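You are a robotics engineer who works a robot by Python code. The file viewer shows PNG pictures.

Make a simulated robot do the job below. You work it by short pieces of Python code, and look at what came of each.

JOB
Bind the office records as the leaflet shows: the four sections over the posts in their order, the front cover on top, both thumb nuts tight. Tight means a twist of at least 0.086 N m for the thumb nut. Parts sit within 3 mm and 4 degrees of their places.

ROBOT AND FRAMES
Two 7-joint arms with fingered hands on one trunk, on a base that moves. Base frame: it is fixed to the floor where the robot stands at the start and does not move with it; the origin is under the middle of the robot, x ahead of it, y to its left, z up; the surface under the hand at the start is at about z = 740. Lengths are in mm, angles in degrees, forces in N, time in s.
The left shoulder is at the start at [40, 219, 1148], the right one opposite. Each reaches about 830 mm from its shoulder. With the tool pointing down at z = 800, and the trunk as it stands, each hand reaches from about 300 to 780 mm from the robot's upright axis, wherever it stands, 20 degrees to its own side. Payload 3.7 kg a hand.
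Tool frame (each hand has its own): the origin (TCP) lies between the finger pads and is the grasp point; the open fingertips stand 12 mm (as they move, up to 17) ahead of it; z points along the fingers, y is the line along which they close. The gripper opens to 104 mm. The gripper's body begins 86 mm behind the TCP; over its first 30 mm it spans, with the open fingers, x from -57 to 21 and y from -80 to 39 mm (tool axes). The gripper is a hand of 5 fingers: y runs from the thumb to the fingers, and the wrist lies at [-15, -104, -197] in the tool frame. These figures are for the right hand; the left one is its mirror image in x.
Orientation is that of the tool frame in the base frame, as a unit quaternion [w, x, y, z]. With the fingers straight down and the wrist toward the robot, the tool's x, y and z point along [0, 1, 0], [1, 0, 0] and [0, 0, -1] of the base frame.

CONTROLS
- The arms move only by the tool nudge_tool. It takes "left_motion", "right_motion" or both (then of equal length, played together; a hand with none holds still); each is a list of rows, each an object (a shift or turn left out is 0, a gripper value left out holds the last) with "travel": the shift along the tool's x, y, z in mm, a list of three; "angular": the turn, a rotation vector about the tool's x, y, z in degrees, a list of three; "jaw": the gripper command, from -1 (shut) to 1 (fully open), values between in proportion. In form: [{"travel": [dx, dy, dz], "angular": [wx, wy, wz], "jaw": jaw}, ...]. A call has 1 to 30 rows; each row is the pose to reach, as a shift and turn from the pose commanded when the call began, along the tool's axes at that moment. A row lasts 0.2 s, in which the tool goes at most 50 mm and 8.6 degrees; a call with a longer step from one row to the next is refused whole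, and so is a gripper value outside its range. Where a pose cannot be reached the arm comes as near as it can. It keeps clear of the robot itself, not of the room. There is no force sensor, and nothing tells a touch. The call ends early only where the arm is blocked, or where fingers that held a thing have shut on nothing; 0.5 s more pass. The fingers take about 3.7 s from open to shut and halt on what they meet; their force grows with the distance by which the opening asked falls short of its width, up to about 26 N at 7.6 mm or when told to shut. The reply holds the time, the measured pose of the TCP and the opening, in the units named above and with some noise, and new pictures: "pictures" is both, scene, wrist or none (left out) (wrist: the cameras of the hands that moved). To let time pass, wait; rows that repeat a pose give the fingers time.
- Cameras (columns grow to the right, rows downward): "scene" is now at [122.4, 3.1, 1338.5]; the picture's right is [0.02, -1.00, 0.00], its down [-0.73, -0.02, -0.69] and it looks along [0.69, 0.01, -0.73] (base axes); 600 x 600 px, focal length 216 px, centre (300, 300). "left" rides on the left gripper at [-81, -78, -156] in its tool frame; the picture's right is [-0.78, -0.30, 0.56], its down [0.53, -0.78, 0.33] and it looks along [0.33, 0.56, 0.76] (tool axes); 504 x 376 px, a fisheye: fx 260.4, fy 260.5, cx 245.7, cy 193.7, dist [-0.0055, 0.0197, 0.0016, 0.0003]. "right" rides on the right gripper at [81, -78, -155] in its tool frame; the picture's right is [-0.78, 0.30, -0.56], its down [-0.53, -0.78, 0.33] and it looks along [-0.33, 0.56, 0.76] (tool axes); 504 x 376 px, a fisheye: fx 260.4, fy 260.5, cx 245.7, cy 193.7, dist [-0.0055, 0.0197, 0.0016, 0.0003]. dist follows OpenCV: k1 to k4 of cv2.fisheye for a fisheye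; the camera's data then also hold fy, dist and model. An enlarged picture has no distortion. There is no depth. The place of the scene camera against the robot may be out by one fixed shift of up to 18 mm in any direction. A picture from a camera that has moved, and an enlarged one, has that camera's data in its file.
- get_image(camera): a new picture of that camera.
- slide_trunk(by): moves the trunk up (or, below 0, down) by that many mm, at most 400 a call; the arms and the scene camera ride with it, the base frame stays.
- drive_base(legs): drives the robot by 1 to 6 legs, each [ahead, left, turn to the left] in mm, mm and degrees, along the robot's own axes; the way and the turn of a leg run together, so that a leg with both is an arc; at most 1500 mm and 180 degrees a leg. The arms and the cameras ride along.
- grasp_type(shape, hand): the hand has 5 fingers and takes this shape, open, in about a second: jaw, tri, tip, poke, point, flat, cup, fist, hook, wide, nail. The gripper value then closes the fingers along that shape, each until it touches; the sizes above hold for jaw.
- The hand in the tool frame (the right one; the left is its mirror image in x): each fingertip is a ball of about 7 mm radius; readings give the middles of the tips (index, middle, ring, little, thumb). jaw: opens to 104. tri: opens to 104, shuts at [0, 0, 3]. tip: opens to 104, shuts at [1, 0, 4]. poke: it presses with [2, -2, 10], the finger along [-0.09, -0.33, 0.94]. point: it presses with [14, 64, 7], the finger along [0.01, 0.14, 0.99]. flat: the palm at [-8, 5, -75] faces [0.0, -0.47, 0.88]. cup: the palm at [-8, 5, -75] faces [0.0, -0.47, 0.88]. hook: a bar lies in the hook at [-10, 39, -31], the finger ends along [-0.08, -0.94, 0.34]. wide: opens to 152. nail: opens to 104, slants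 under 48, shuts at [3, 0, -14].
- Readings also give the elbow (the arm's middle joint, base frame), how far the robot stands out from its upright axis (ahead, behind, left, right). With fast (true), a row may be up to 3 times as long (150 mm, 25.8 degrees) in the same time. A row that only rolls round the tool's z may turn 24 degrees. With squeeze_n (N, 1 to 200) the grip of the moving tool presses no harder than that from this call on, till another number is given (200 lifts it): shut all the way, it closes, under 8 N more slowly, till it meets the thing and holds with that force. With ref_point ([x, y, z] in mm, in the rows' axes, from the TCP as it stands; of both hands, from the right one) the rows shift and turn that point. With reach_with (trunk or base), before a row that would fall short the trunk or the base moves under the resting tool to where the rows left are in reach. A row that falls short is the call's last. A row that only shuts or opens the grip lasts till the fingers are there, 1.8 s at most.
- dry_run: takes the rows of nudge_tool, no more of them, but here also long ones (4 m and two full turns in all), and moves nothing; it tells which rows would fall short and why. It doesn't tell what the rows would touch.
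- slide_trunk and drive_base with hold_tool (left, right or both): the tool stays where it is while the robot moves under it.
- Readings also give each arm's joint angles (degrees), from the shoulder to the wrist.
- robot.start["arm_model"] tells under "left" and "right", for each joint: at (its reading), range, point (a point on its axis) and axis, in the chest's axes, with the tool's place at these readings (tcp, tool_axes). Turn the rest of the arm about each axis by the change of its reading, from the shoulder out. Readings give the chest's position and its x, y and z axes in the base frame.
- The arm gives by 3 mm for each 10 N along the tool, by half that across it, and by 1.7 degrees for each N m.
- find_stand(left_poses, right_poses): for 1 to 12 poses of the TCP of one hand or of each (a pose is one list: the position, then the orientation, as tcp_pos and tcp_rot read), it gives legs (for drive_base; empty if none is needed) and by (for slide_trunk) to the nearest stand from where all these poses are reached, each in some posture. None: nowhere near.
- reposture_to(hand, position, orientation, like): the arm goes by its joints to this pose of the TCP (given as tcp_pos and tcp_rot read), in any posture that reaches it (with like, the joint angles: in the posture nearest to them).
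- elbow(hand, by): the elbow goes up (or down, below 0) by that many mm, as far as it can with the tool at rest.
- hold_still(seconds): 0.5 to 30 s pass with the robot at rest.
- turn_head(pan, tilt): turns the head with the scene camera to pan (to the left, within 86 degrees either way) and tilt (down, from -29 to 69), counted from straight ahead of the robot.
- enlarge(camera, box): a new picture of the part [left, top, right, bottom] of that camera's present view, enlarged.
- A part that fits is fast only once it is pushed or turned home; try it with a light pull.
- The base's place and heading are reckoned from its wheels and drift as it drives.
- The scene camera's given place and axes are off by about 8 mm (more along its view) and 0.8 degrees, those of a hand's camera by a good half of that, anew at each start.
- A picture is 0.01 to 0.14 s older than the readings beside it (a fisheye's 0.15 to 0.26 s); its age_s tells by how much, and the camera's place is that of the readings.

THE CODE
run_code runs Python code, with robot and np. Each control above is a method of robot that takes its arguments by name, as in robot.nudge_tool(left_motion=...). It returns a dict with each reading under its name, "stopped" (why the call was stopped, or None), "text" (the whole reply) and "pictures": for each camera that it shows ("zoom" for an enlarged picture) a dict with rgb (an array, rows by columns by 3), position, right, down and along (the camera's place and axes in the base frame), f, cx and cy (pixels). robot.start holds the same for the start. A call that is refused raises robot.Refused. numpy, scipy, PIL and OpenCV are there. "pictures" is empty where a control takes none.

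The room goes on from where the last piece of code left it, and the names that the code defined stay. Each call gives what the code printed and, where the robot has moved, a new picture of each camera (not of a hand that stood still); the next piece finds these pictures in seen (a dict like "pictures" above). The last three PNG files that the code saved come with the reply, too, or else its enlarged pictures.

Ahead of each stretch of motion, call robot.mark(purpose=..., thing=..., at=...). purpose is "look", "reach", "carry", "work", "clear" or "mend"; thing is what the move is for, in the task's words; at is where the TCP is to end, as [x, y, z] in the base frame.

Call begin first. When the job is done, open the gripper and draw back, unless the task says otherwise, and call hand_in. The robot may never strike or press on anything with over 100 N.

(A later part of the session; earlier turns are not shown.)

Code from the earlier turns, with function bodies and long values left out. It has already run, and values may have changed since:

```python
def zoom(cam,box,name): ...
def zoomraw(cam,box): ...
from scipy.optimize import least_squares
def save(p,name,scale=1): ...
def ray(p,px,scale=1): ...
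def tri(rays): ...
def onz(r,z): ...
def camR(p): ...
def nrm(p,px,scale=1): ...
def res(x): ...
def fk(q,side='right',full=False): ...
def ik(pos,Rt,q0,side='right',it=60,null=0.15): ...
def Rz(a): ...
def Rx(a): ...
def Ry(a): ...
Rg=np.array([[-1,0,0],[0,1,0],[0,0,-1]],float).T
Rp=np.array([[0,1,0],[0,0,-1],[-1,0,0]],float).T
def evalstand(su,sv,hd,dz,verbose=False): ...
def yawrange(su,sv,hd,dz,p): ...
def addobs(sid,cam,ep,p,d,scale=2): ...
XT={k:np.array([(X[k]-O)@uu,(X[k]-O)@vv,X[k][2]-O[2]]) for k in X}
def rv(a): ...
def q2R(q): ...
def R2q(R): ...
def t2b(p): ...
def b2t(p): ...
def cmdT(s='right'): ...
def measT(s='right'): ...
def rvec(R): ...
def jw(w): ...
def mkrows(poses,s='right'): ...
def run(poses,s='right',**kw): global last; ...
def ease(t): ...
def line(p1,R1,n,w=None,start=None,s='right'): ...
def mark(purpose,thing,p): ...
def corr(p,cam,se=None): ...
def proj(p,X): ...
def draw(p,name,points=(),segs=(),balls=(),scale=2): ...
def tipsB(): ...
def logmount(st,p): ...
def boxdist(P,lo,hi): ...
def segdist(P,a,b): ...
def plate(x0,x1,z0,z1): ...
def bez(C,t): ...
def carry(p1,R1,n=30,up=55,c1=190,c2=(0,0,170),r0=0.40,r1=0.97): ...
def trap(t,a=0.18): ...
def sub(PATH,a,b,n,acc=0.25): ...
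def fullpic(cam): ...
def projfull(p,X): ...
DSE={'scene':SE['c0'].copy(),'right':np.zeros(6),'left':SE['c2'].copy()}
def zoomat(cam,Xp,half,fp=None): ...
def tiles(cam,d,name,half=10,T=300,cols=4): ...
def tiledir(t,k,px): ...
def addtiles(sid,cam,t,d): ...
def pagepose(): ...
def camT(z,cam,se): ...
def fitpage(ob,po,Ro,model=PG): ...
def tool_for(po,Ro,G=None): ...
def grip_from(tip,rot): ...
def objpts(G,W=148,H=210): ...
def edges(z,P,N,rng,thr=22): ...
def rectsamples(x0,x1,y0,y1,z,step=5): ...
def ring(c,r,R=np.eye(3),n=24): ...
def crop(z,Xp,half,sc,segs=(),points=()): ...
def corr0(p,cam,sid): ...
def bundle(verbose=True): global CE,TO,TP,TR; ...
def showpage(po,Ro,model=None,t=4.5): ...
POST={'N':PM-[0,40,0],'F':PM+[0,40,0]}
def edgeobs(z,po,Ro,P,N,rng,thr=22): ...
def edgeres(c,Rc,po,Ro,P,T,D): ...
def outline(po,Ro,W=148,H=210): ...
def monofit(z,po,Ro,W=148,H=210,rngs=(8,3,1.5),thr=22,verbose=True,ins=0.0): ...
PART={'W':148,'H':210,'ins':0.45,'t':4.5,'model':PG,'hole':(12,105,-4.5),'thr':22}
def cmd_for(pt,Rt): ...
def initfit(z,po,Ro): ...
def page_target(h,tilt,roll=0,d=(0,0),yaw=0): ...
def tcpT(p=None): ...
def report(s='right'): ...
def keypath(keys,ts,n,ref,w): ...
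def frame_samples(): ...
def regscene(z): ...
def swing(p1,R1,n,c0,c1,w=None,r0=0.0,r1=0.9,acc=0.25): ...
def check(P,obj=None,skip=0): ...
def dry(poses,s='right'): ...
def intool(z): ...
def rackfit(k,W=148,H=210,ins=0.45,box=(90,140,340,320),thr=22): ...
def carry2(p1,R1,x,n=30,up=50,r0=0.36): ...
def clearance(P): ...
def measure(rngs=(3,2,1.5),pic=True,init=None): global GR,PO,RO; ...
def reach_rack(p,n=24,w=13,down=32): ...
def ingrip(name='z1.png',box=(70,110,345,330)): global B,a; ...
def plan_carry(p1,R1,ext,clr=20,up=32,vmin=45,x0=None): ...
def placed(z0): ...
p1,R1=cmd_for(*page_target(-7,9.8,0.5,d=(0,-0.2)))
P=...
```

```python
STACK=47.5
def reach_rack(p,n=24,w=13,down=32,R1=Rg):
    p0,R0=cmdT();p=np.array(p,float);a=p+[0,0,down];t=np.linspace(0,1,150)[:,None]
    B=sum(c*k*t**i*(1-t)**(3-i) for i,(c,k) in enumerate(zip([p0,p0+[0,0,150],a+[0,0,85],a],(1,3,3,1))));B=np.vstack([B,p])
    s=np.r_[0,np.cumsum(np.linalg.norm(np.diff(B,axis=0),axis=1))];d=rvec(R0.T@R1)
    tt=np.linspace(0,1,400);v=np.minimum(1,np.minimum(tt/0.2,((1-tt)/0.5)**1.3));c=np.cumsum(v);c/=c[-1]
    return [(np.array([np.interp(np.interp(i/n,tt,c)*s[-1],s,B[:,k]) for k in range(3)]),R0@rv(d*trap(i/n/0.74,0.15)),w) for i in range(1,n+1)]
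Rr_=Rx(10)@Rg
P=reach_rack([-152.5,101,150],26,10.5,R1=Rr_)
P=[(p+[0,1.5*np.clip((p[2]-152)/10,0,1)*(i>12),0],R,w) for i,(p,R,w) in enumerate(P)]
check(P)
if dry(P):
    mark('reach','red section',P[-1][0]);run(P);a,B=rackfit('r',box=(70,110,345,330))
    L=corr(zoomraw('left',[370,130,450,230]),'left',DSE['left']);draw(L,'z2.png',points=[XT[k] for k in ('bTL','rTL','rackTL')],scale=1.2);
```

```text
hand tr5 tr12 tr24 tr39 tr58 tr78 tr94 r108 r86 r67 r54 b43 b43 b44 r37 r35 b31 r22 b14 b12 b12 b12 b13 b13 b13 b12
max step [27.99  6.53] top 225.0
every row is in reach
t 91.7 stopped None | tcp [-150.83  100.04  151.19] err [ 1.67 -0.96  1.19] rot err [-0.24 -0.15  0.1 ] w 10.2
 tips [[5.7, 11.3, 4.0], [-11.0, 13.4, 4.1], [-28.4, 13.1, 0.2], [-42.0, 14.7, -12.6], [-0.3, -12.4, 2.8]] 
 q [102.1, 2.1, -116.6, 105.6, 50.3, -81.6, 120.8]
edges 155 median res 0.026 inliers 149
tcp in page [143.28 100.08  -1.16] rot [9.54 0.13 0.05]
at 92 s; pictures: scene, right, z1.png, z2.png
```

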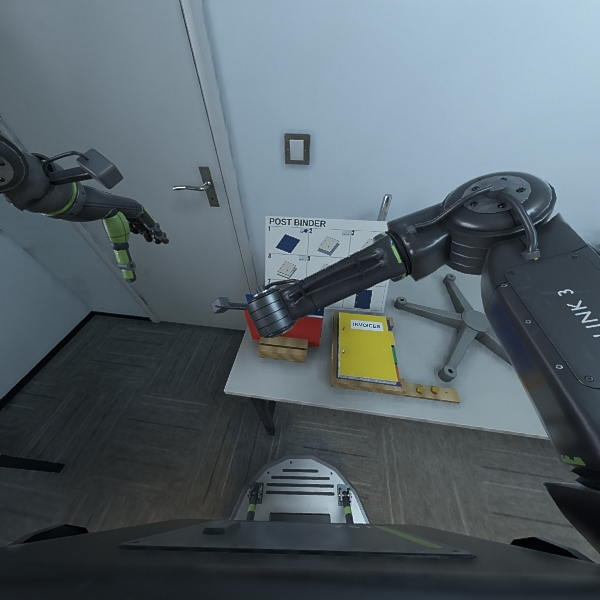

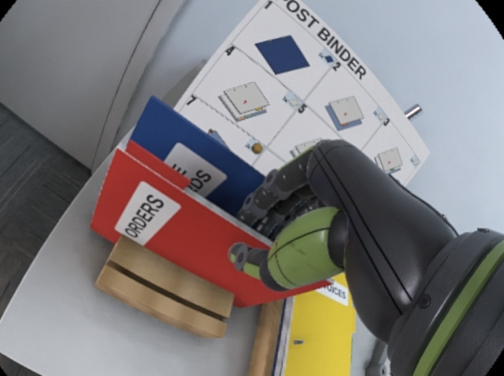

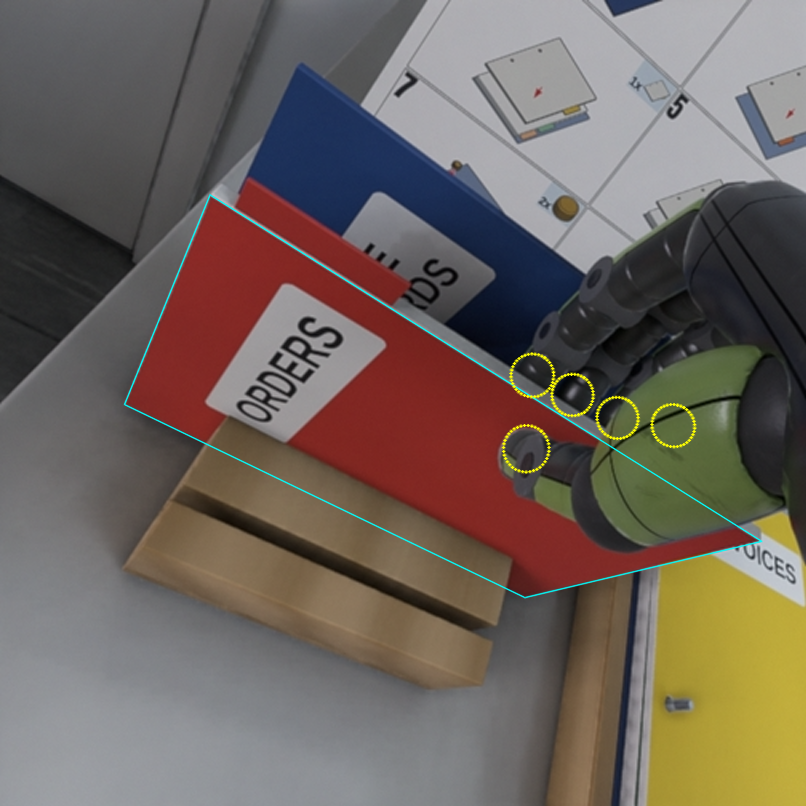

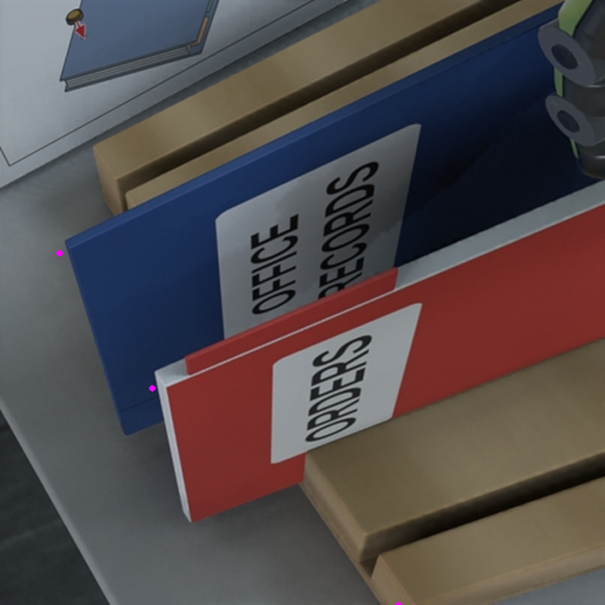

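```python
p=cmdT()[0];run([(p,Rr_,0)]);ingrip(None)
mark('carry','red section',[146,103,80])
P=[(p+np.array([0,3.2*ease(i/4),26*ease(i/7)]),Rx(10*(1-ease((i-0.5)/6.5)))@Rg,None) for i in range(1,8)]
run(P);a,B=grip_from([143,99,-5.4],[0,1,0.5]);ingrip()
inrack=set('b')
Gp=grip_from([144.3,100.5,-3.8],[-6.5,-2,8])
p1,R1=tool_for(*page_target(16,6),Gp);p1=p1-[2.5,0.7,3.5]
P=plan_carry(p1,R1,(-100,110,-5,144),vmin=70);check(P);dry(P)
```

```text
t 92.6 stopped None | tcp [-150.57  100.18  150.69] err [ 1.93 -0.82  0.69] rot err [-0.35 -0.36  0.24] w 0.0
 tips [[6.8, 6.0, 3.7], [-10.9, 5.7, 4.2], [-27.9, 7.0, 0.8], [-43.2, 3.4, -11.8], [0.2, -7.9, 2.9]] 
 q [102.1, 2.2, -116.6, 105.6, 50.4, -81.5, 120.7]
edges 156 median res 0.029 inliers 147
tcp in page [143.28  99.01  -4.91] rot [8.06 0.17 0.12] TF [110.99  -3.95  -5.67]
t 94.6 stopped None | tcp [-150.22  104.27  178.59] err [2.28 0.07 2.59] rot err [ 0.04 -0.16  0.13] w 0.0
 tips [[7.0, 5.0, 3.8], [-9.6, 6.1, 4.2], [-27.3, 5.8, 1.2], [-43.0, 1.8, -12.8], [0.0, -8.4, 3.1]] 
 q [104.0, 6.0, -110.4, 101.2, 63.1, -77.8, 108.1]
edges 199 median res 0.06 inliers 150
tcp in page [142.56  98.27  -5.08] rot [-0.08  0.45  0.3 ] TF [111.7   -4.5   -6.31]
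[ 90.09 195.78  63.83 484.74 -23.79 -55.59 153.58] 601.5545872121023 766.6971404067913
part ra0 ra0 ra4 b15 b16 b17 b18 b21 b23 b26 b30 b38 b48 b56 b62 b63 b58 b50 b41 b33 b28 b18 b19 tr18 tr11 tr7 tr7 tr8 tr9 tr8
[[-152.0, 104.0, 178.0], [-152.0, 104.0, 207.0], [-128.0, 101.0, 265.0], [-70.0, 94.0, 315.0], [-0.0, 84.0, 344.0], [75.0, 73.0, 339.0], [122.0, 70.0, 281.0], [136.0, 76.0, 205.0], [140.0, 89.0, 135.0], [144.0, 100.0, 96.0]]
hand b11 b11 b15 b25 b42 b61 b82 b101 b117 b132 b145 b155 b165 b175 b185 b191 b193 b191 b186 tr166 tr139 tr114 tr89 tr64 tr40 tr21 tr7 tr0 tr0 tr0
max step [25.71  7.5 ] top 348.0
every row is in reach
at 95 s; pictures: scene, right, z1.png
```

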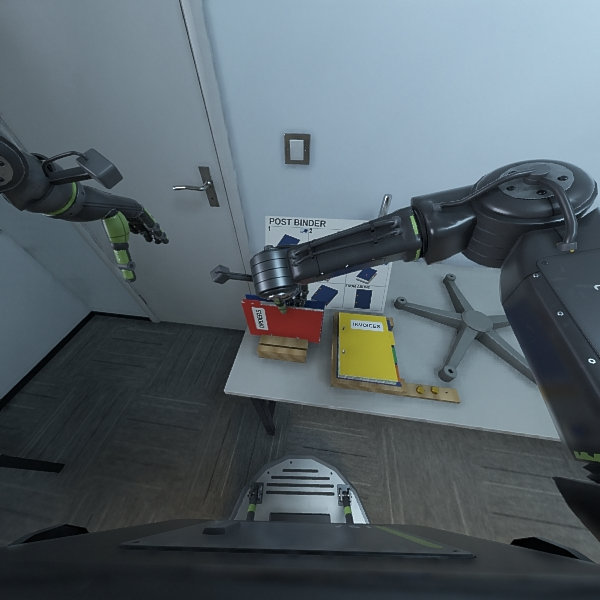

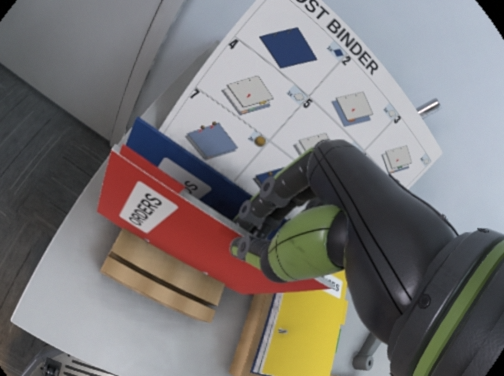

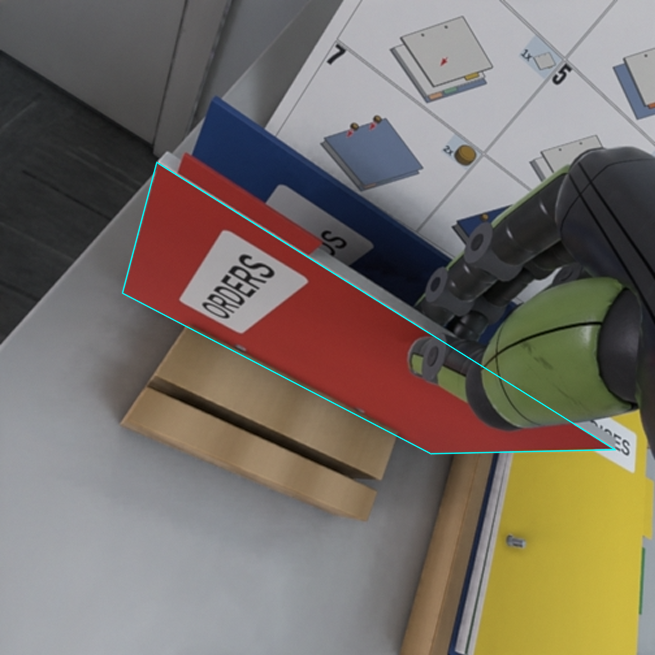

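```python
P=plan_carry(p1,R1,(-100,110,-5,144),vmin=48)
P=[(p+[0,0,6*np.exp(-((i-24)/3)**2) if i<29 else 0],R,w) for i,(p,R,w) in enumerate(P)]
ob_=objpts(grip_from([143,99,-4],[-4,-1,5]));mc=min(clearance(ob_@R.T+p)['b'] for p,R,w in P);print(mc)
if dry(P) and mc>12: run(P);GR=Gp;measure()
```

```text
[ 90.53 163.72  12.26 469.69 -20.16 -53.1  162.16] 596.537002890082 762.5352977916444
part ra0 ra0 ra4 b15 b16 b18 b22 b26 b31 b37 b43 b51 b61 b69 b74 b74 b69 b59 b49 b39 b31 b20 b18 tr17 tr11 tr7 tr7 tr8 tr9 tr8
[[-152.0, 104.0, 178.0], [-152.0, 104.0, 207.0], [-130.0, 98.0, 265.0], [-74.0, 83.0, 314.0], [-5.0, 67.0, 342.0], [68.0, 54.0, 333.0], [116.0, 57.0, 276.0], [134.0, 71.0, 203.0], [140.0, 89.0, 134.0], [144.0, 101.0, 96.0]]
16.188334647278737
every row is in reach
t 101.2 stopped None | tcp [149.12 103.09  89.89] err [4.29 0.21 1.66] rot err [ 0.15 -0.31  0.27] w 0.0
 tips [[4.7, 5.7, 4.3], [-12.4, 6.2, 4.0], [-27.9, 3.4, 0.3], [-43.0, 1.8, -12.8], [-0.4, -7.8, 3.0]] 
 q [68.9, 71.2, -104.7, 89.7, 153.5, -43.5, 65.3]
frame shift px [ 0.11 -0.52] spread [ 7.13 40.25]
edges 218 median res 0.051 inliers 214
holes underside - post tops [ 2.82 -2.21 17.6 ] [ 1.8  -2.26 20.05] rot [ 1.79 -4.95  0.65]
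tcp [147.33 103.58  91.73] tcp in page [141.69 101.45  -3.9 ] rot in tool [-5.38 -2.58  6.23]
edges 215 median res 0.049 inliers 198
hand cam: tcp in page [141.73  99.58  -5.13] rot [-4.7  -2.35  6.96]
at 101 s; pictures: scene, right, z1.png
```

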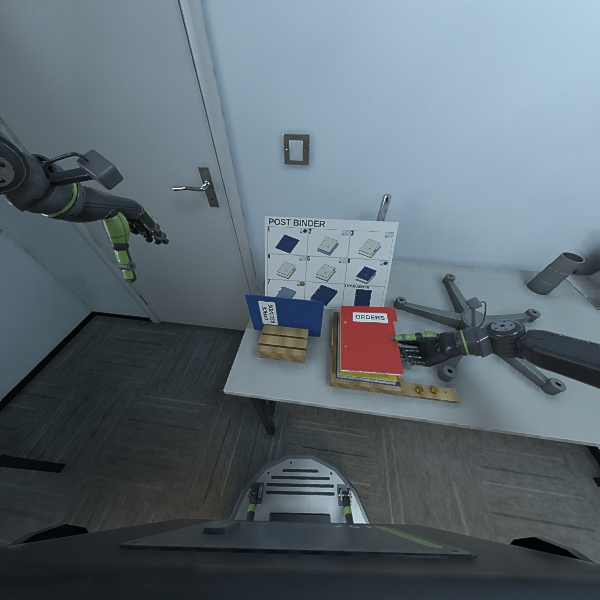

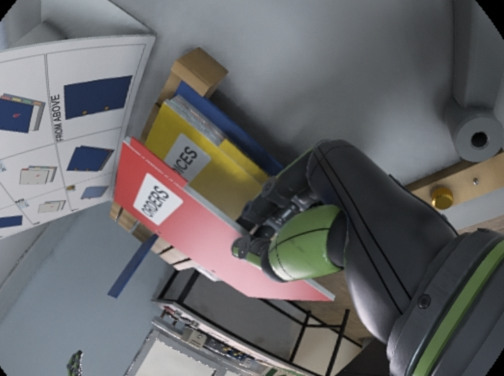

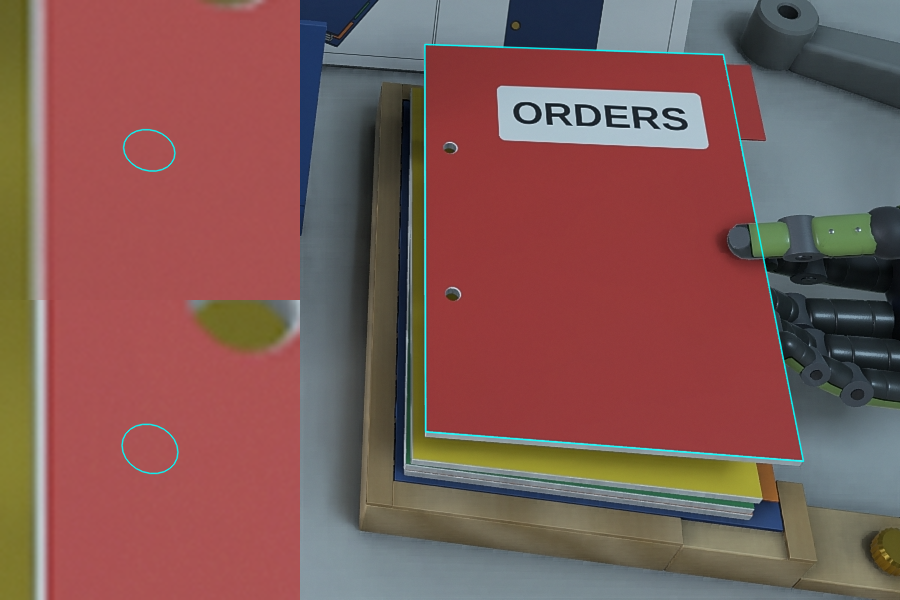

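```python
p1,R1=cmd_for(*page_target(2,7.3));print(p1,rvec(R1@Rp.T))
P=line(p1,R1,5)
if dry(P): run(P);measure()
```

```text
[141.89 103.84  76.78] [ 6.38 -1.91 -2.18]
every row is in reach
t 103.1 stopped None | tcp [144.25 103.81  77.19] err [ 2.36 -0.03  0.41] rot err [ 0.22  0.03 -0.08] w 0.0
 tips [[4.7, 5.7, 4.3], [-10.6, 4.5, 4.3], [-26.4, 3.7, -0.3], [-43.0, 1.8, -12.8], [-0.4, -7.8, 3.0]] 
 q [66.3, 70.7, -101.6, 90.3, 148.4, -42.2, 71.2]
frame shift px [ 0.35 -0.37] spread [ 7.09 34.86]
edges 219 median res 0.059 inliers 208
holes underside - post tops [-0.96  1.82  2.26] [-0.13  1.81  3.16] rot [ 0.61 -6.85 -0.63]
tcp [144.39 104.54  80.28] tcp in page [142.2  101.16  -3.6 ] rot in tool [-4.95 -1.92  5.64]
edges 215 median res 0.037 inliers 195
hand cam: tcp in page [141.78  99.41  -5.24] rot [-5.2  -1.88  5.84]
at 103 s; pictures: scene, right, z1.png
```

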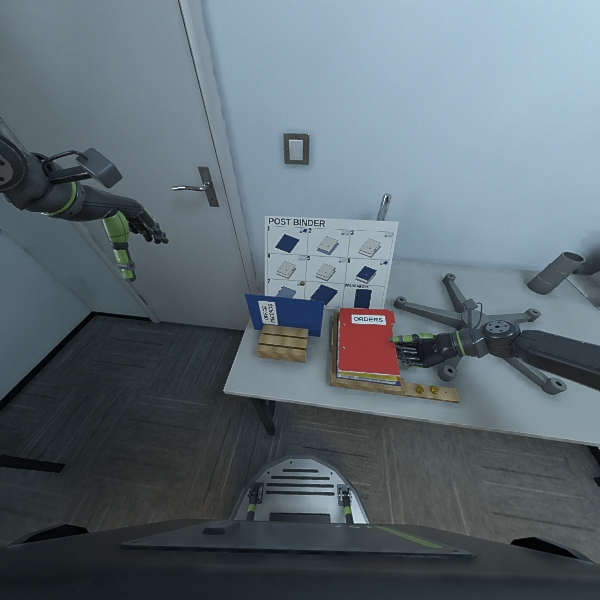

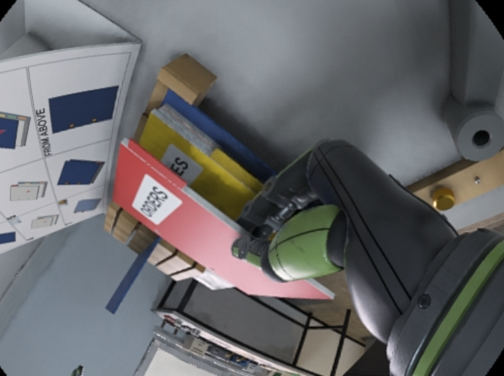

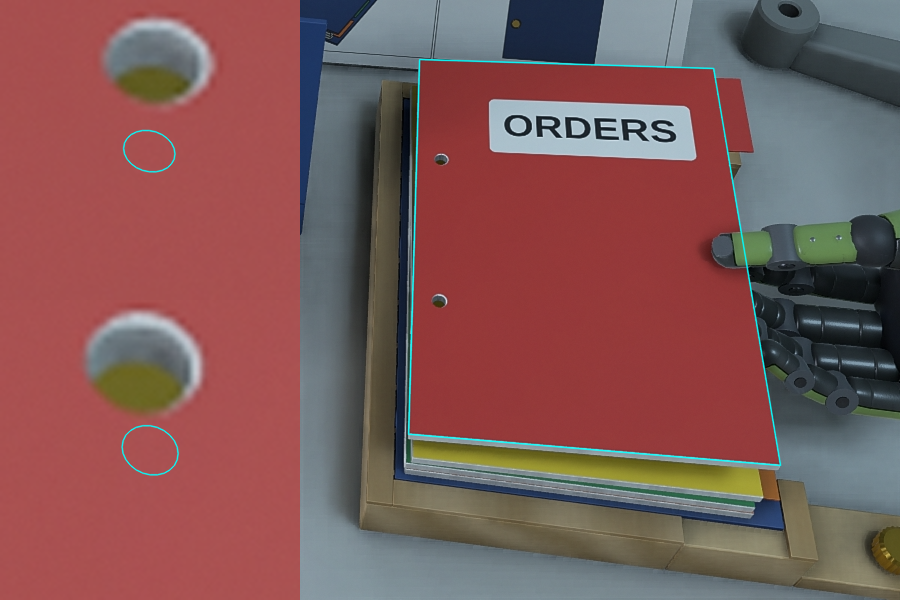

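```python
def holeerr(): return np.array([PO+RO@(np.array(PART['model']['H'+k])-[0,0,PART['t']])-POST[k] for k in 'NF'])
p1,R1=cmd_for(*page_target(0,7.9,0.2,yaw=-0.1))
run(line(p1,R1,3));measure()
if np.abs(holeerr()[:,:2]).max()<1.1:
    p1,R1=cmd_for(*page_target(-6.5,10.3));run(line(p1,R1,4));measure()
```

```text
t 104.0 stopped None | tcp [145.16 102.6   77.79] err [ 3.   -0.72  1.31] rot err [-0.08  0.04 -0.15] w 0.0
 tips [[4.7, 5.7, 4.3], [-10.6, 4.5, 4.3], [-26.4, 3.7, -0.3], [-43.0, 1.8, -12.8], [-0.4, -7.8, 3.0]] 
 q [67.3, 70.5, -102.2, 90.3, 146.6, -42.8, 73.1]
frame shift px [-0.02 -0.82] spread [0.47 1.  ]
edges 220 median res 0.061 inliers 214
holes underside - post tops [-0.44 -0.27 -0.25] [-0.42 -0.27 -0.19] rot [ 0.04 -7.64 -0.02]
tcp [144.66 104.02  79.98] tcp in page [142.64 101.26  -2.87] rot in tool [-4.69 -1.98  5.8 ]
edges 216 median res 0.034 inliers 197
hand cam: tcp in page [141.69  99.49  -5.31] rot [-4.83 -1.85  5.96]
t 105.1 stopped None | tcp [144.9  102.23  77.29] err [ 3.33 -1.41  1.12] rot err [-0.07  0.09 -0.02] w 0.0
 tips [[4.7, 5.7, 4.3], [-12.2, 5.3, 4.0], [-26.4, 3.7, -0.3], [-43.0, 1.8, -12.8], [-0.4, -7.8, 3.0]] 
 q [69.7, 70.8, -103.8, 92.0, 142.1, -41.7, 77.6]
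frame shift px [ 0.07 -0.87] spread [0.46 0.79]
edges 222 median res 0.054 inliers 217
holes underside - post tops [-0.06 -0.72 -4.22] [-0.06 -0.72 -4.11] rot [ 0.08 -9.04 -0.01]
tcp [144.07 104.34  79.67] tcp in page [142.27 102.01  -2.3 ] rot in tool [-3.43 -1.9   5.74]
edges 216 median res 0.035 inliers 197
hand cam: tcp in page [141.58  99.5   -5.31] rot [-4.73 -1.84  5.92]
at 105 s; pictures: scene, right, z1.png
```

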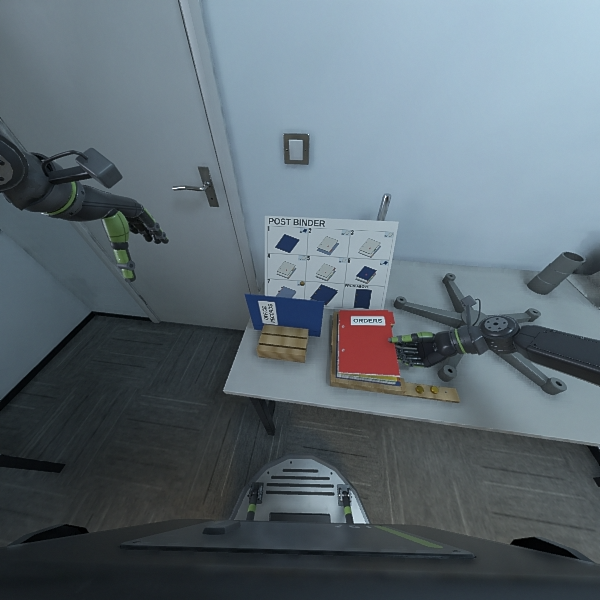

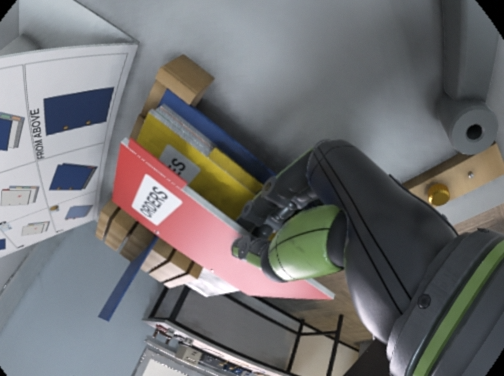

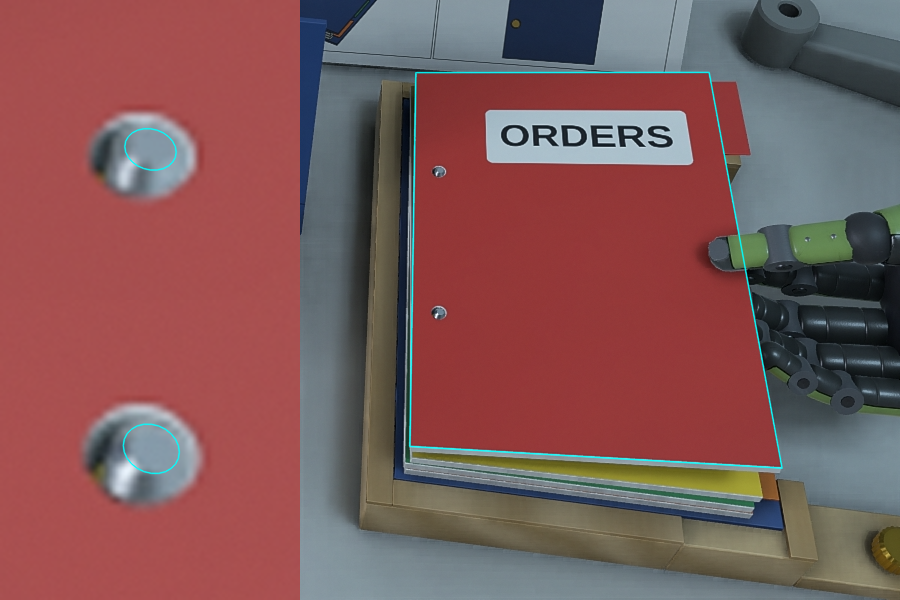

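```python
pc,Rc=cmdT();k0=tcpT()[0]+Rc@[0,14.5,4];print(k0,rvec(Rc@Rp.T))
P=keypath([(k0[0]+0.2,k0[1],k0[2],8.5,6,-1.4),(k0[0]+1,105.5,67,12,4.5,-1),(144.5,105,67.5,17,2,-0.5),(148,104,64.5,26,0,0),(154,103,62,31,0,0),(168,102,60,33,0,0),(176,102,64,35,0,0)],[2,4,6,8,10,12,13],13,(0,14.5,4),14)
P=[(p,R,None if i<3 else w) for i,(p,R,w) in enumerate(P)]
if dry(P):
    mark('clear','red section',P[-1][0]);run(P);placed(52.5)
    zr=zoomraw('right',[90,265,200,345]);save(zr,'z2.png',1.5)
    S=corr(zoomraw('scene',[232,270,332,370]),'scene',DSE['scene']);draw(S,'z3.png',points=[XT[k] for k in ('bTL','bTR')],scale=1.3);
```

```text
[141.52 105.95  64.93] [ 5.95 -5.6  -1.45]
from [141.52 105.95  64.93   5.95  -5.6   -1.45]
every row is in reach
t 108.3 stopped None | tcp [170.58  99.74  75.49] err [ 2.12 -1.56  0.82] rot err [ 0.1  -0.2   0.18] w 14.0
 tips [[6.8, 15.3, 4.7], [-11.1, 13.7, 3.6], [-27.2, 15.5, -0.3], [-41.6, 15.9, -12.8], [-0.3, -15.0, 3.7]] 
 q [92.1, 67.6, -117.6, 101.5, 101.9, -53.8, 122.6]
frame shift px [ 0.24 -0.73] spread [0.41 0.91]
edges 221 median res 0.057 inliers 214
[ 3.05  2.02 54.35]
holes underside - post tops [ -0.56  -1.1  -11.33] [ -0.3  -1.1 -11.3] rot [ 0.02 -0.05 -0.19]
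at 108 s; pictures: scene, right, z1.png, z2.png, z3.png
```

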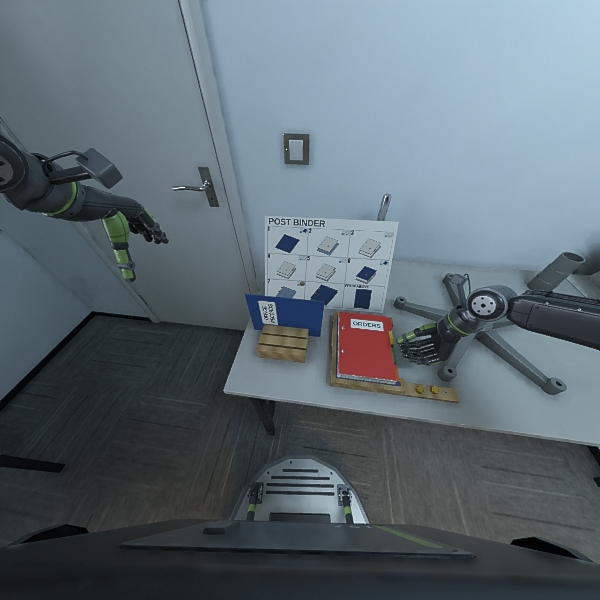

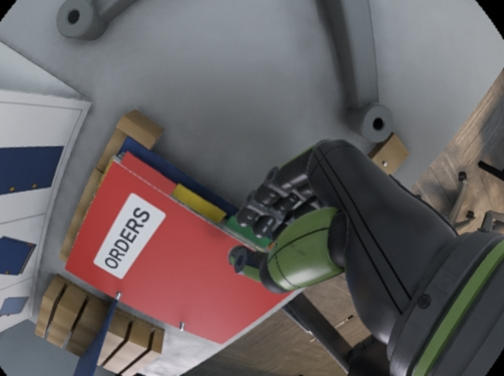

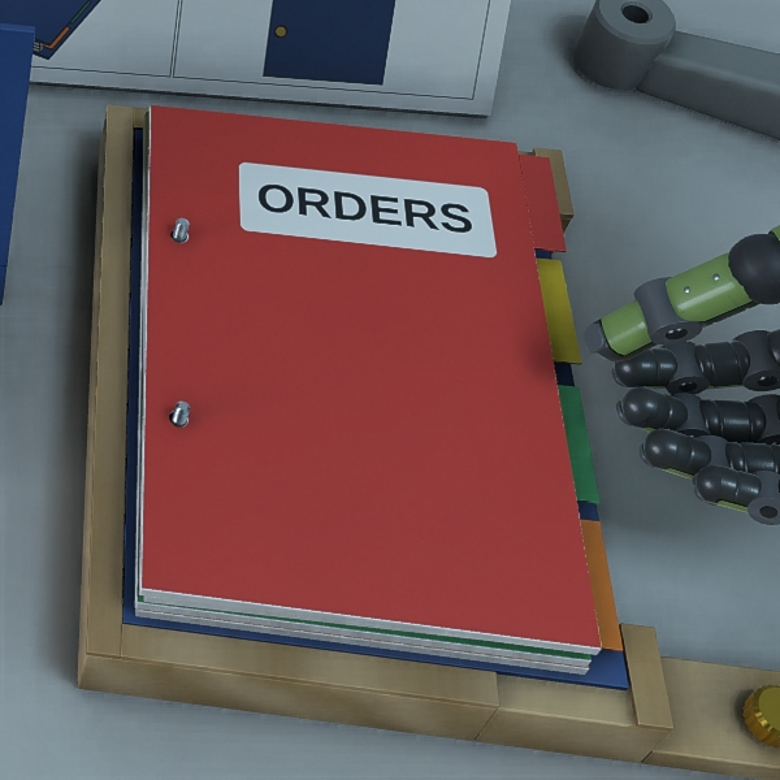

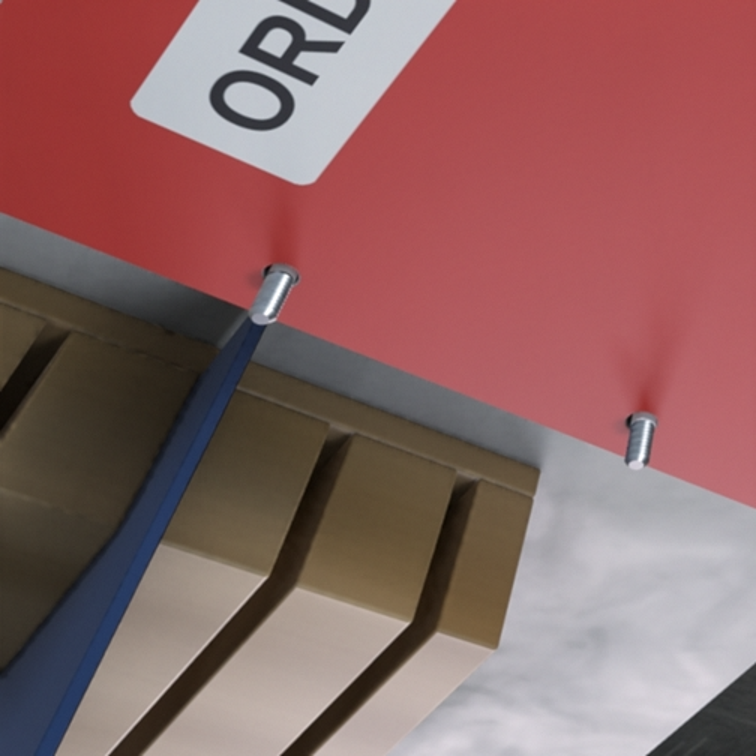

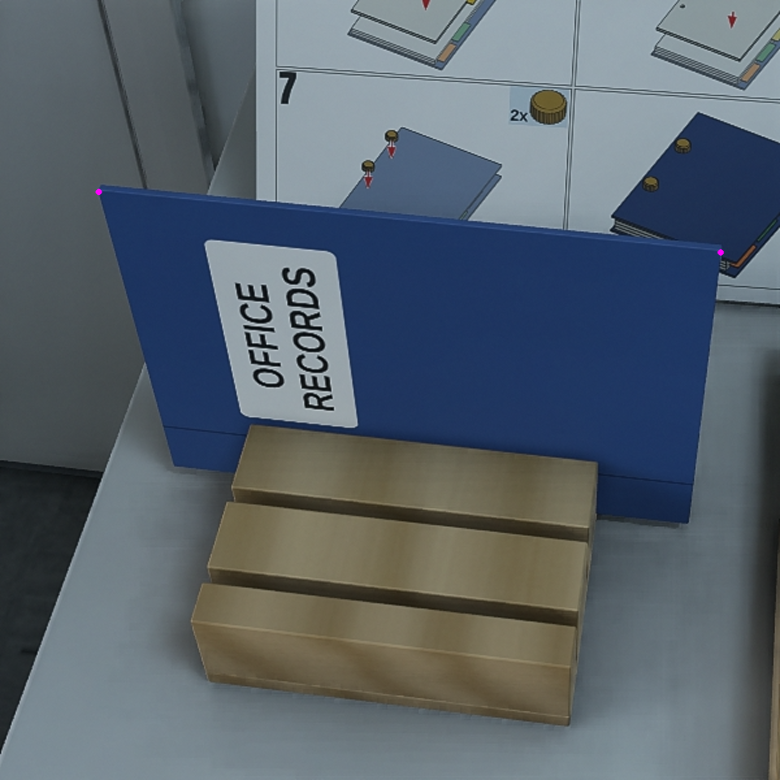

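```python
STACK=53
CG={'SN':[0,0,0],'SF':[0,216,0],'TN':[166,0,0],'TF':[166,216,0],'HN':[16,68,0],'HF':[16,148,0]}
PART={'W':166,'H':216,'ins':0.1,'insr':0.1,'t':3,'model':CG,'hole':(16,108,-3),'thr':22}
P=reach_rack([-153,139.6,168],24,13)
check(P)
if dry(P):
    mark('reach','front cover',P[-1][0]);run(P);a,B=rackfit('b',166,216,0.1,box=(70,110,345,330),thr=8)
```

```text
hand tr2 tr10 tr24 tr43 tr65 tr86 tr103 b94 b76 b63 b51 b53 b55 b45 b44 b41 b33 b22 b17 b16 b16 b16 b16 b16
max step [30.37  6.78] top 239.0
every row is in reach
t 113.9 stopped None | tcp [-151.54  137.79  169.89] err [ 1.46 -1.81  1.89] rot err [-0.06 -0.1   0.23] w 13.4
 tips [[5.9, 14.1, 3.8], [-11.1, 13.7, 3.6], [-26.8, 13.9, -0.3], [-41.4, 16.6, -12.5], [-0.3, -15.0, 3.7]] 
 q [105.3, 4.8, -115.0, 94.3, 65.1, -70.8, 104.5]
edges 189 median res 0.121 inliers 123
tcp in page [159.6  103.01  -1.97] rot [-0.19  0.25  0.03]
at 114 s; pictures: scene, right, z1.png
```

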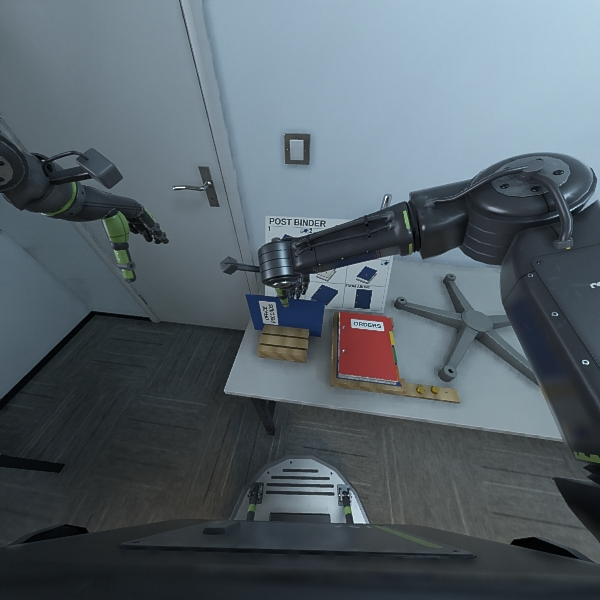

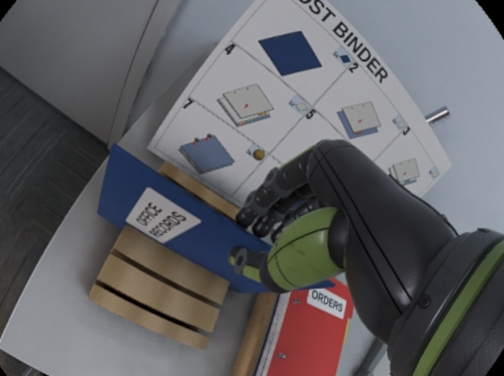

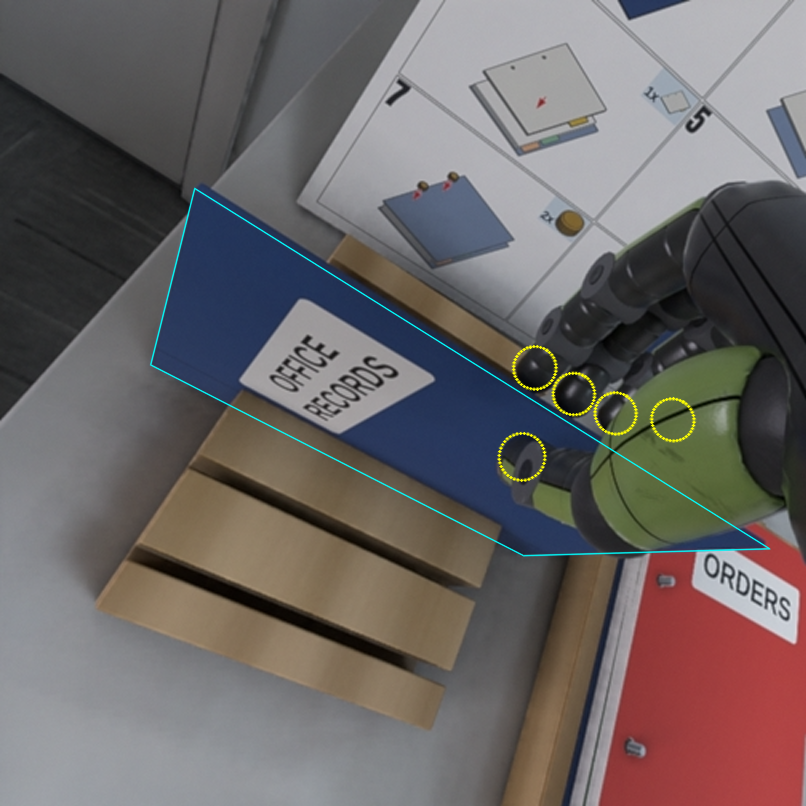

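```python
def monofit(z,po,Ro,W=148,H=210,rngs=(8,3,1.5),thr=22,verbose=True,ins=0.0):
    P,N,I=rectsamples(ins,W-ins,ins,H-ins,0,3)
    if W==166:
        c=Ro.T@(z['position']-po);vis=((c-P)*N[:,0]).sum(1)>0;P[vis,2]=-PART['t']+0.1
    for rng in rngs:
        o=edgeobs(z,po,Ro,P,N,rng,thr)
        s=least_squares(lambda x:edgeres(z['position'],camR(z),po+x[:3],Ro@rv(x[3:]),*o),np.zeros(6),loss='cauchy',f_scale=0.15 if rng<4 else 1)
        po,Ro=po+s.x[:3],Ro@rv(s.x[3:])
    if verbose: print('edges',len(s.fun),'median res',np.median(np.abs(s.fun)).round(3),'inliers',(np.abs(s.fun)<0.4).sum())
    return po,Ro
PART['thr']=30
ingrip(None)
p=cmdT()[0];run([(p,Rg,0)]);ingrip(None)
mark('carry','front cover',[162,103,78])
run(line(cmdT()[0]+[0,1,26],Rg,7));ingrip()
inrack=set()
Gp=grip_from([162,103,-2.8],[-7,-2,7])
p1,R1=tool_for(*page_target(19,4.5),Gp);p1=p1-[2.5,0.7,3.5]
P=plan_carry(p1,R1,(-103,113,-5,161),vmin=70);check(P);dry(P)
```

```text
edges 167 median res 0.042 inliers 147
tcp in page [161.34 102.83  -1.79] rot [-0.2   0.25  0.17] TF [113.15  -1.48  -5.15]
t 115.4 stopped None | tcp [-151.4   137.75  169.69] err [ 1.6  -1.85  1.69] rot err [ 0.04 -0.16  0.55] w 0.0
 tips [[7.2, 4.1, 4.6], [-10.2, 4.6, 3.3], [-28.1, 4.3, 0.2], [-42.2, 2.5, -12.8], [1.2, -7.7, 1.5]] 
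 q [105.3, 4.9, -115.1, 94.5, 65.0, -70.6, 104.4]
edges 170 median res 0.046 inliers 157
tcp in page [160.94 102.1   -4.15] rot [-0.98  0.34  0.62] TF [113.9   -3.01  -5.67]
t 117.3 stopped None | tcp [-151.5   139.76  195.49] err [ 1.5  -0.84  1.49] rot err [-0.02 -0.26  0.13] w 0.0
 tips [[7.0, 3.6, 3.4], [-10.5, 4.3, 2.8], [-26.9, 4.3, 0.6], [-42.2, 2.5, -12.8], [1.2, -7.7, 1.5]] 
 q [108.3, 5.2, -113.7, 94.4, 68.6, -71.5, 102.3]
edges 223 median res 0.129 inliers 140
tcp in page [159.06 101.71  -5.58] rot [-1.09  0.57  0.39] TF [114.25  -4.95  -7.98]
[122.22  38.62  45.37 533.72  -4.49 -50.14 218.21] 667.0604159123235 795.9553913320959
part ra0 ra0 ra7 ra22 ra41 ra64 tr86 tr105 tr123 tr141 tr157 tr167 tr170 tr167 tr153 tr137 tr118 tr100 tr83 tr69 tr56 tr44 tr30 tr18 tr9 tr8 tr10 tr12 tr12 tr10
[[-153.0, 141.0, 196.0], [-153.0, 141.0, 229.0], [-138.0, 134.0, 297.0], [-91.0, 114.0, 364.0], [-17.0, 89.0, 395.0], [60.0, 72.0, 366.0], [111.0, 71.0, 298.0], [141.0, 78.0, 219.0], [155.0, 91.0, 141.0], [159.0, 100.0, 97.0]]
hand ra141 ra147 ra158 ra173 ra192 le215 le231 le247 le263 le279 le294 le306 le313 le315 tr303 tr282 tr258 tr231 tr204 tr176 tr149 tr122 tr95 tr70 tr46 tr27 tr15 tr9 tr7 tr7
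max step [28.5   7.61] top 395.0
every row is in reach
at 117 s; pictures: scene, right, z1.png
```

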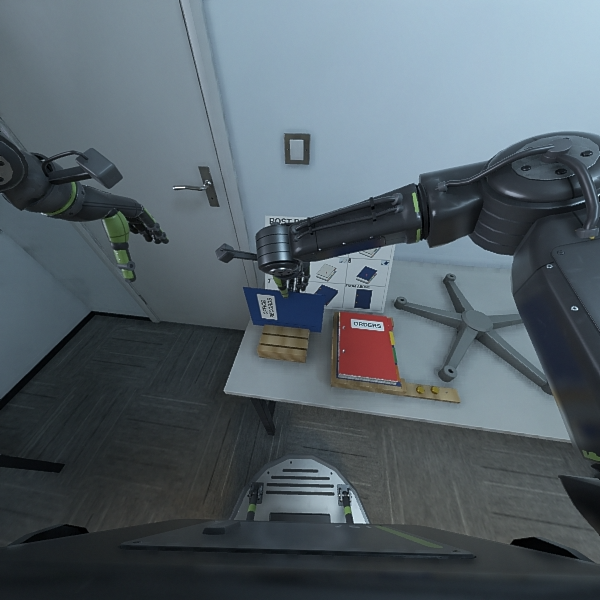

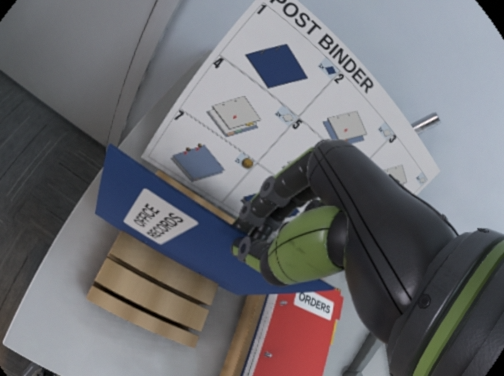

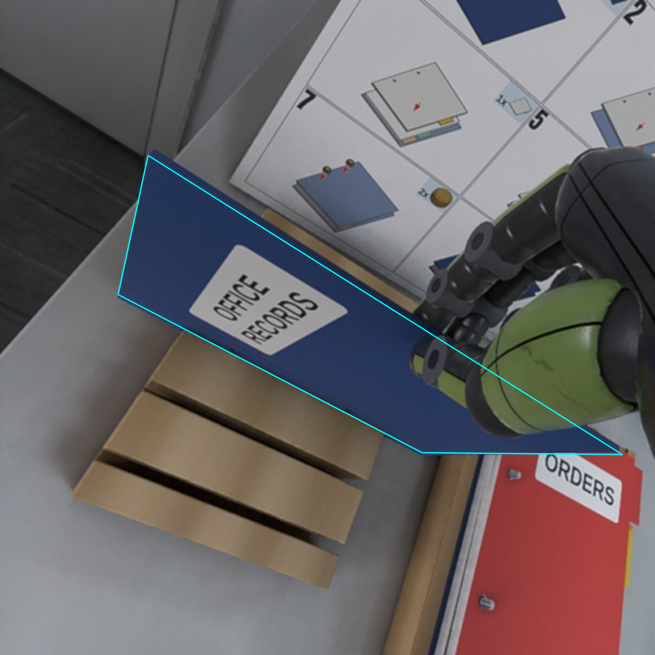

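```python
def carry3(p1,R1,n,up,c0,c1,r0,r1):
    p0,R0=cmdT();a=p0+[0,0,up];t=np.linspace(0,1,150)[:,None]
    B=sum(c*k*t**i*(1-t)**(3-i) for i,(c,k) in enumerate(zip([a,a+c0,p1+c1,p1],(1,3,3,1))));B=np.vstack([p0,B])
    s=np.r_[0,np.cumsum(np.linalg.norm(np.diff(B,axis=0),axis=1))];d=rvec(R0.T@R1)
    return [(np.array([np.interp(trap(i/n,.25)*s[-1],s,B[:,k]) for k in range(3)]),R0@rv(d*trap((i/n-r0)/(r1-r0),0.17)),None) for i in range(1,n+1)]
P=carry3(p1,R1,29,28,[0,0,70],[-10,0,140],0.22,0.9)
base=objpts(grip_from([161,102,-4],[0,0,0]),166,216)
print(' '.join('%s%d'%(min(d,key=d.get)[:2],min(d.values())) for d in [clearance(np.vstack([base@(R@rv(x)).T+p for x in([0,0,0],[-1-10*max(0,-R[2,1]),-3,7])])) for p,R,w in P]));check(P);dry(P)
```

```text
ra0 ra0 ra0 ra5 ra17 ra28 tr35 tr33 tr26 tr19 tr13 tr14 tr14 tr14 tr13 tr13 tr15 tr17 tr20 tr24 tr27 tr30 tr33 tr33 tr28 tr21 tr14 tr10 tr9
hand ra140 ra144 ra151 ra160 ra172 ra184 ra191 tr187 tr178 tr168 tr159 tr150 tr142 tr136 tr131 tr122 tr112 tr102 tr92 tr77 tr61 tr45 tr31 tr18 tr8 tr5 tr6 tr7 tr7
max step [19.58  7.24] top 251.0
every row is in reach
at 117 s; pictures: scene
```

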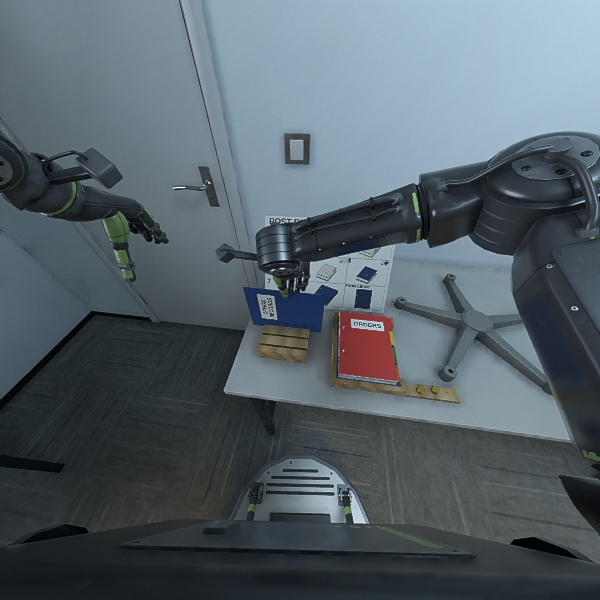

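```python
p1=p1+[0,0,4]
P=carry3(p1,R1,29,28,[0,0,95],[-10,0,150],0.22,0.9)
if dry(P):
    run(P);GR=Gp
    zs=corr(zoomraw('scene',[320,295,420,395]),'scene',DSE['scene']);save(zs,'z2.png',1.6)
    a,B=grip_from([161,102,-4],[-7,-2,7]);z=intool(zoomraw('right',[70,110,345,330]));a,B=monofit(z,a,B,W=166,H=216,rngs=(25,15,8,4,2),ins=0.1,thr=30);ingrip()
```

```text
every row is in reach
t 123.7 stopped None | tcp [163.08 103.11  93.49] err [4.22 0.73 1.13] rot err [-0.12 -0.28  0.03] w 0.0
 tips [[5.5, 5.1, 4.3], [-11.9, 3.1, 3.2], [-26.9, -0.1, -0.5], [-42.2, 2.5, -12.8], [0.4, -6.9, 2.1]] 
 q [62.4, 72.2, -96.6, 87.0, 153.2, -48.6, 65.5]
edges 149 median res 0.091 inliers 116
edges 149 median res 0.091 inliers 116
tcp in page [146.99 108.34 -11.52] rot [-8.37  1.31  8.15] TF [107.95   0.95 -20.7 ]
at 124 s; pictures: scene, right, z2.png, z1.png
```

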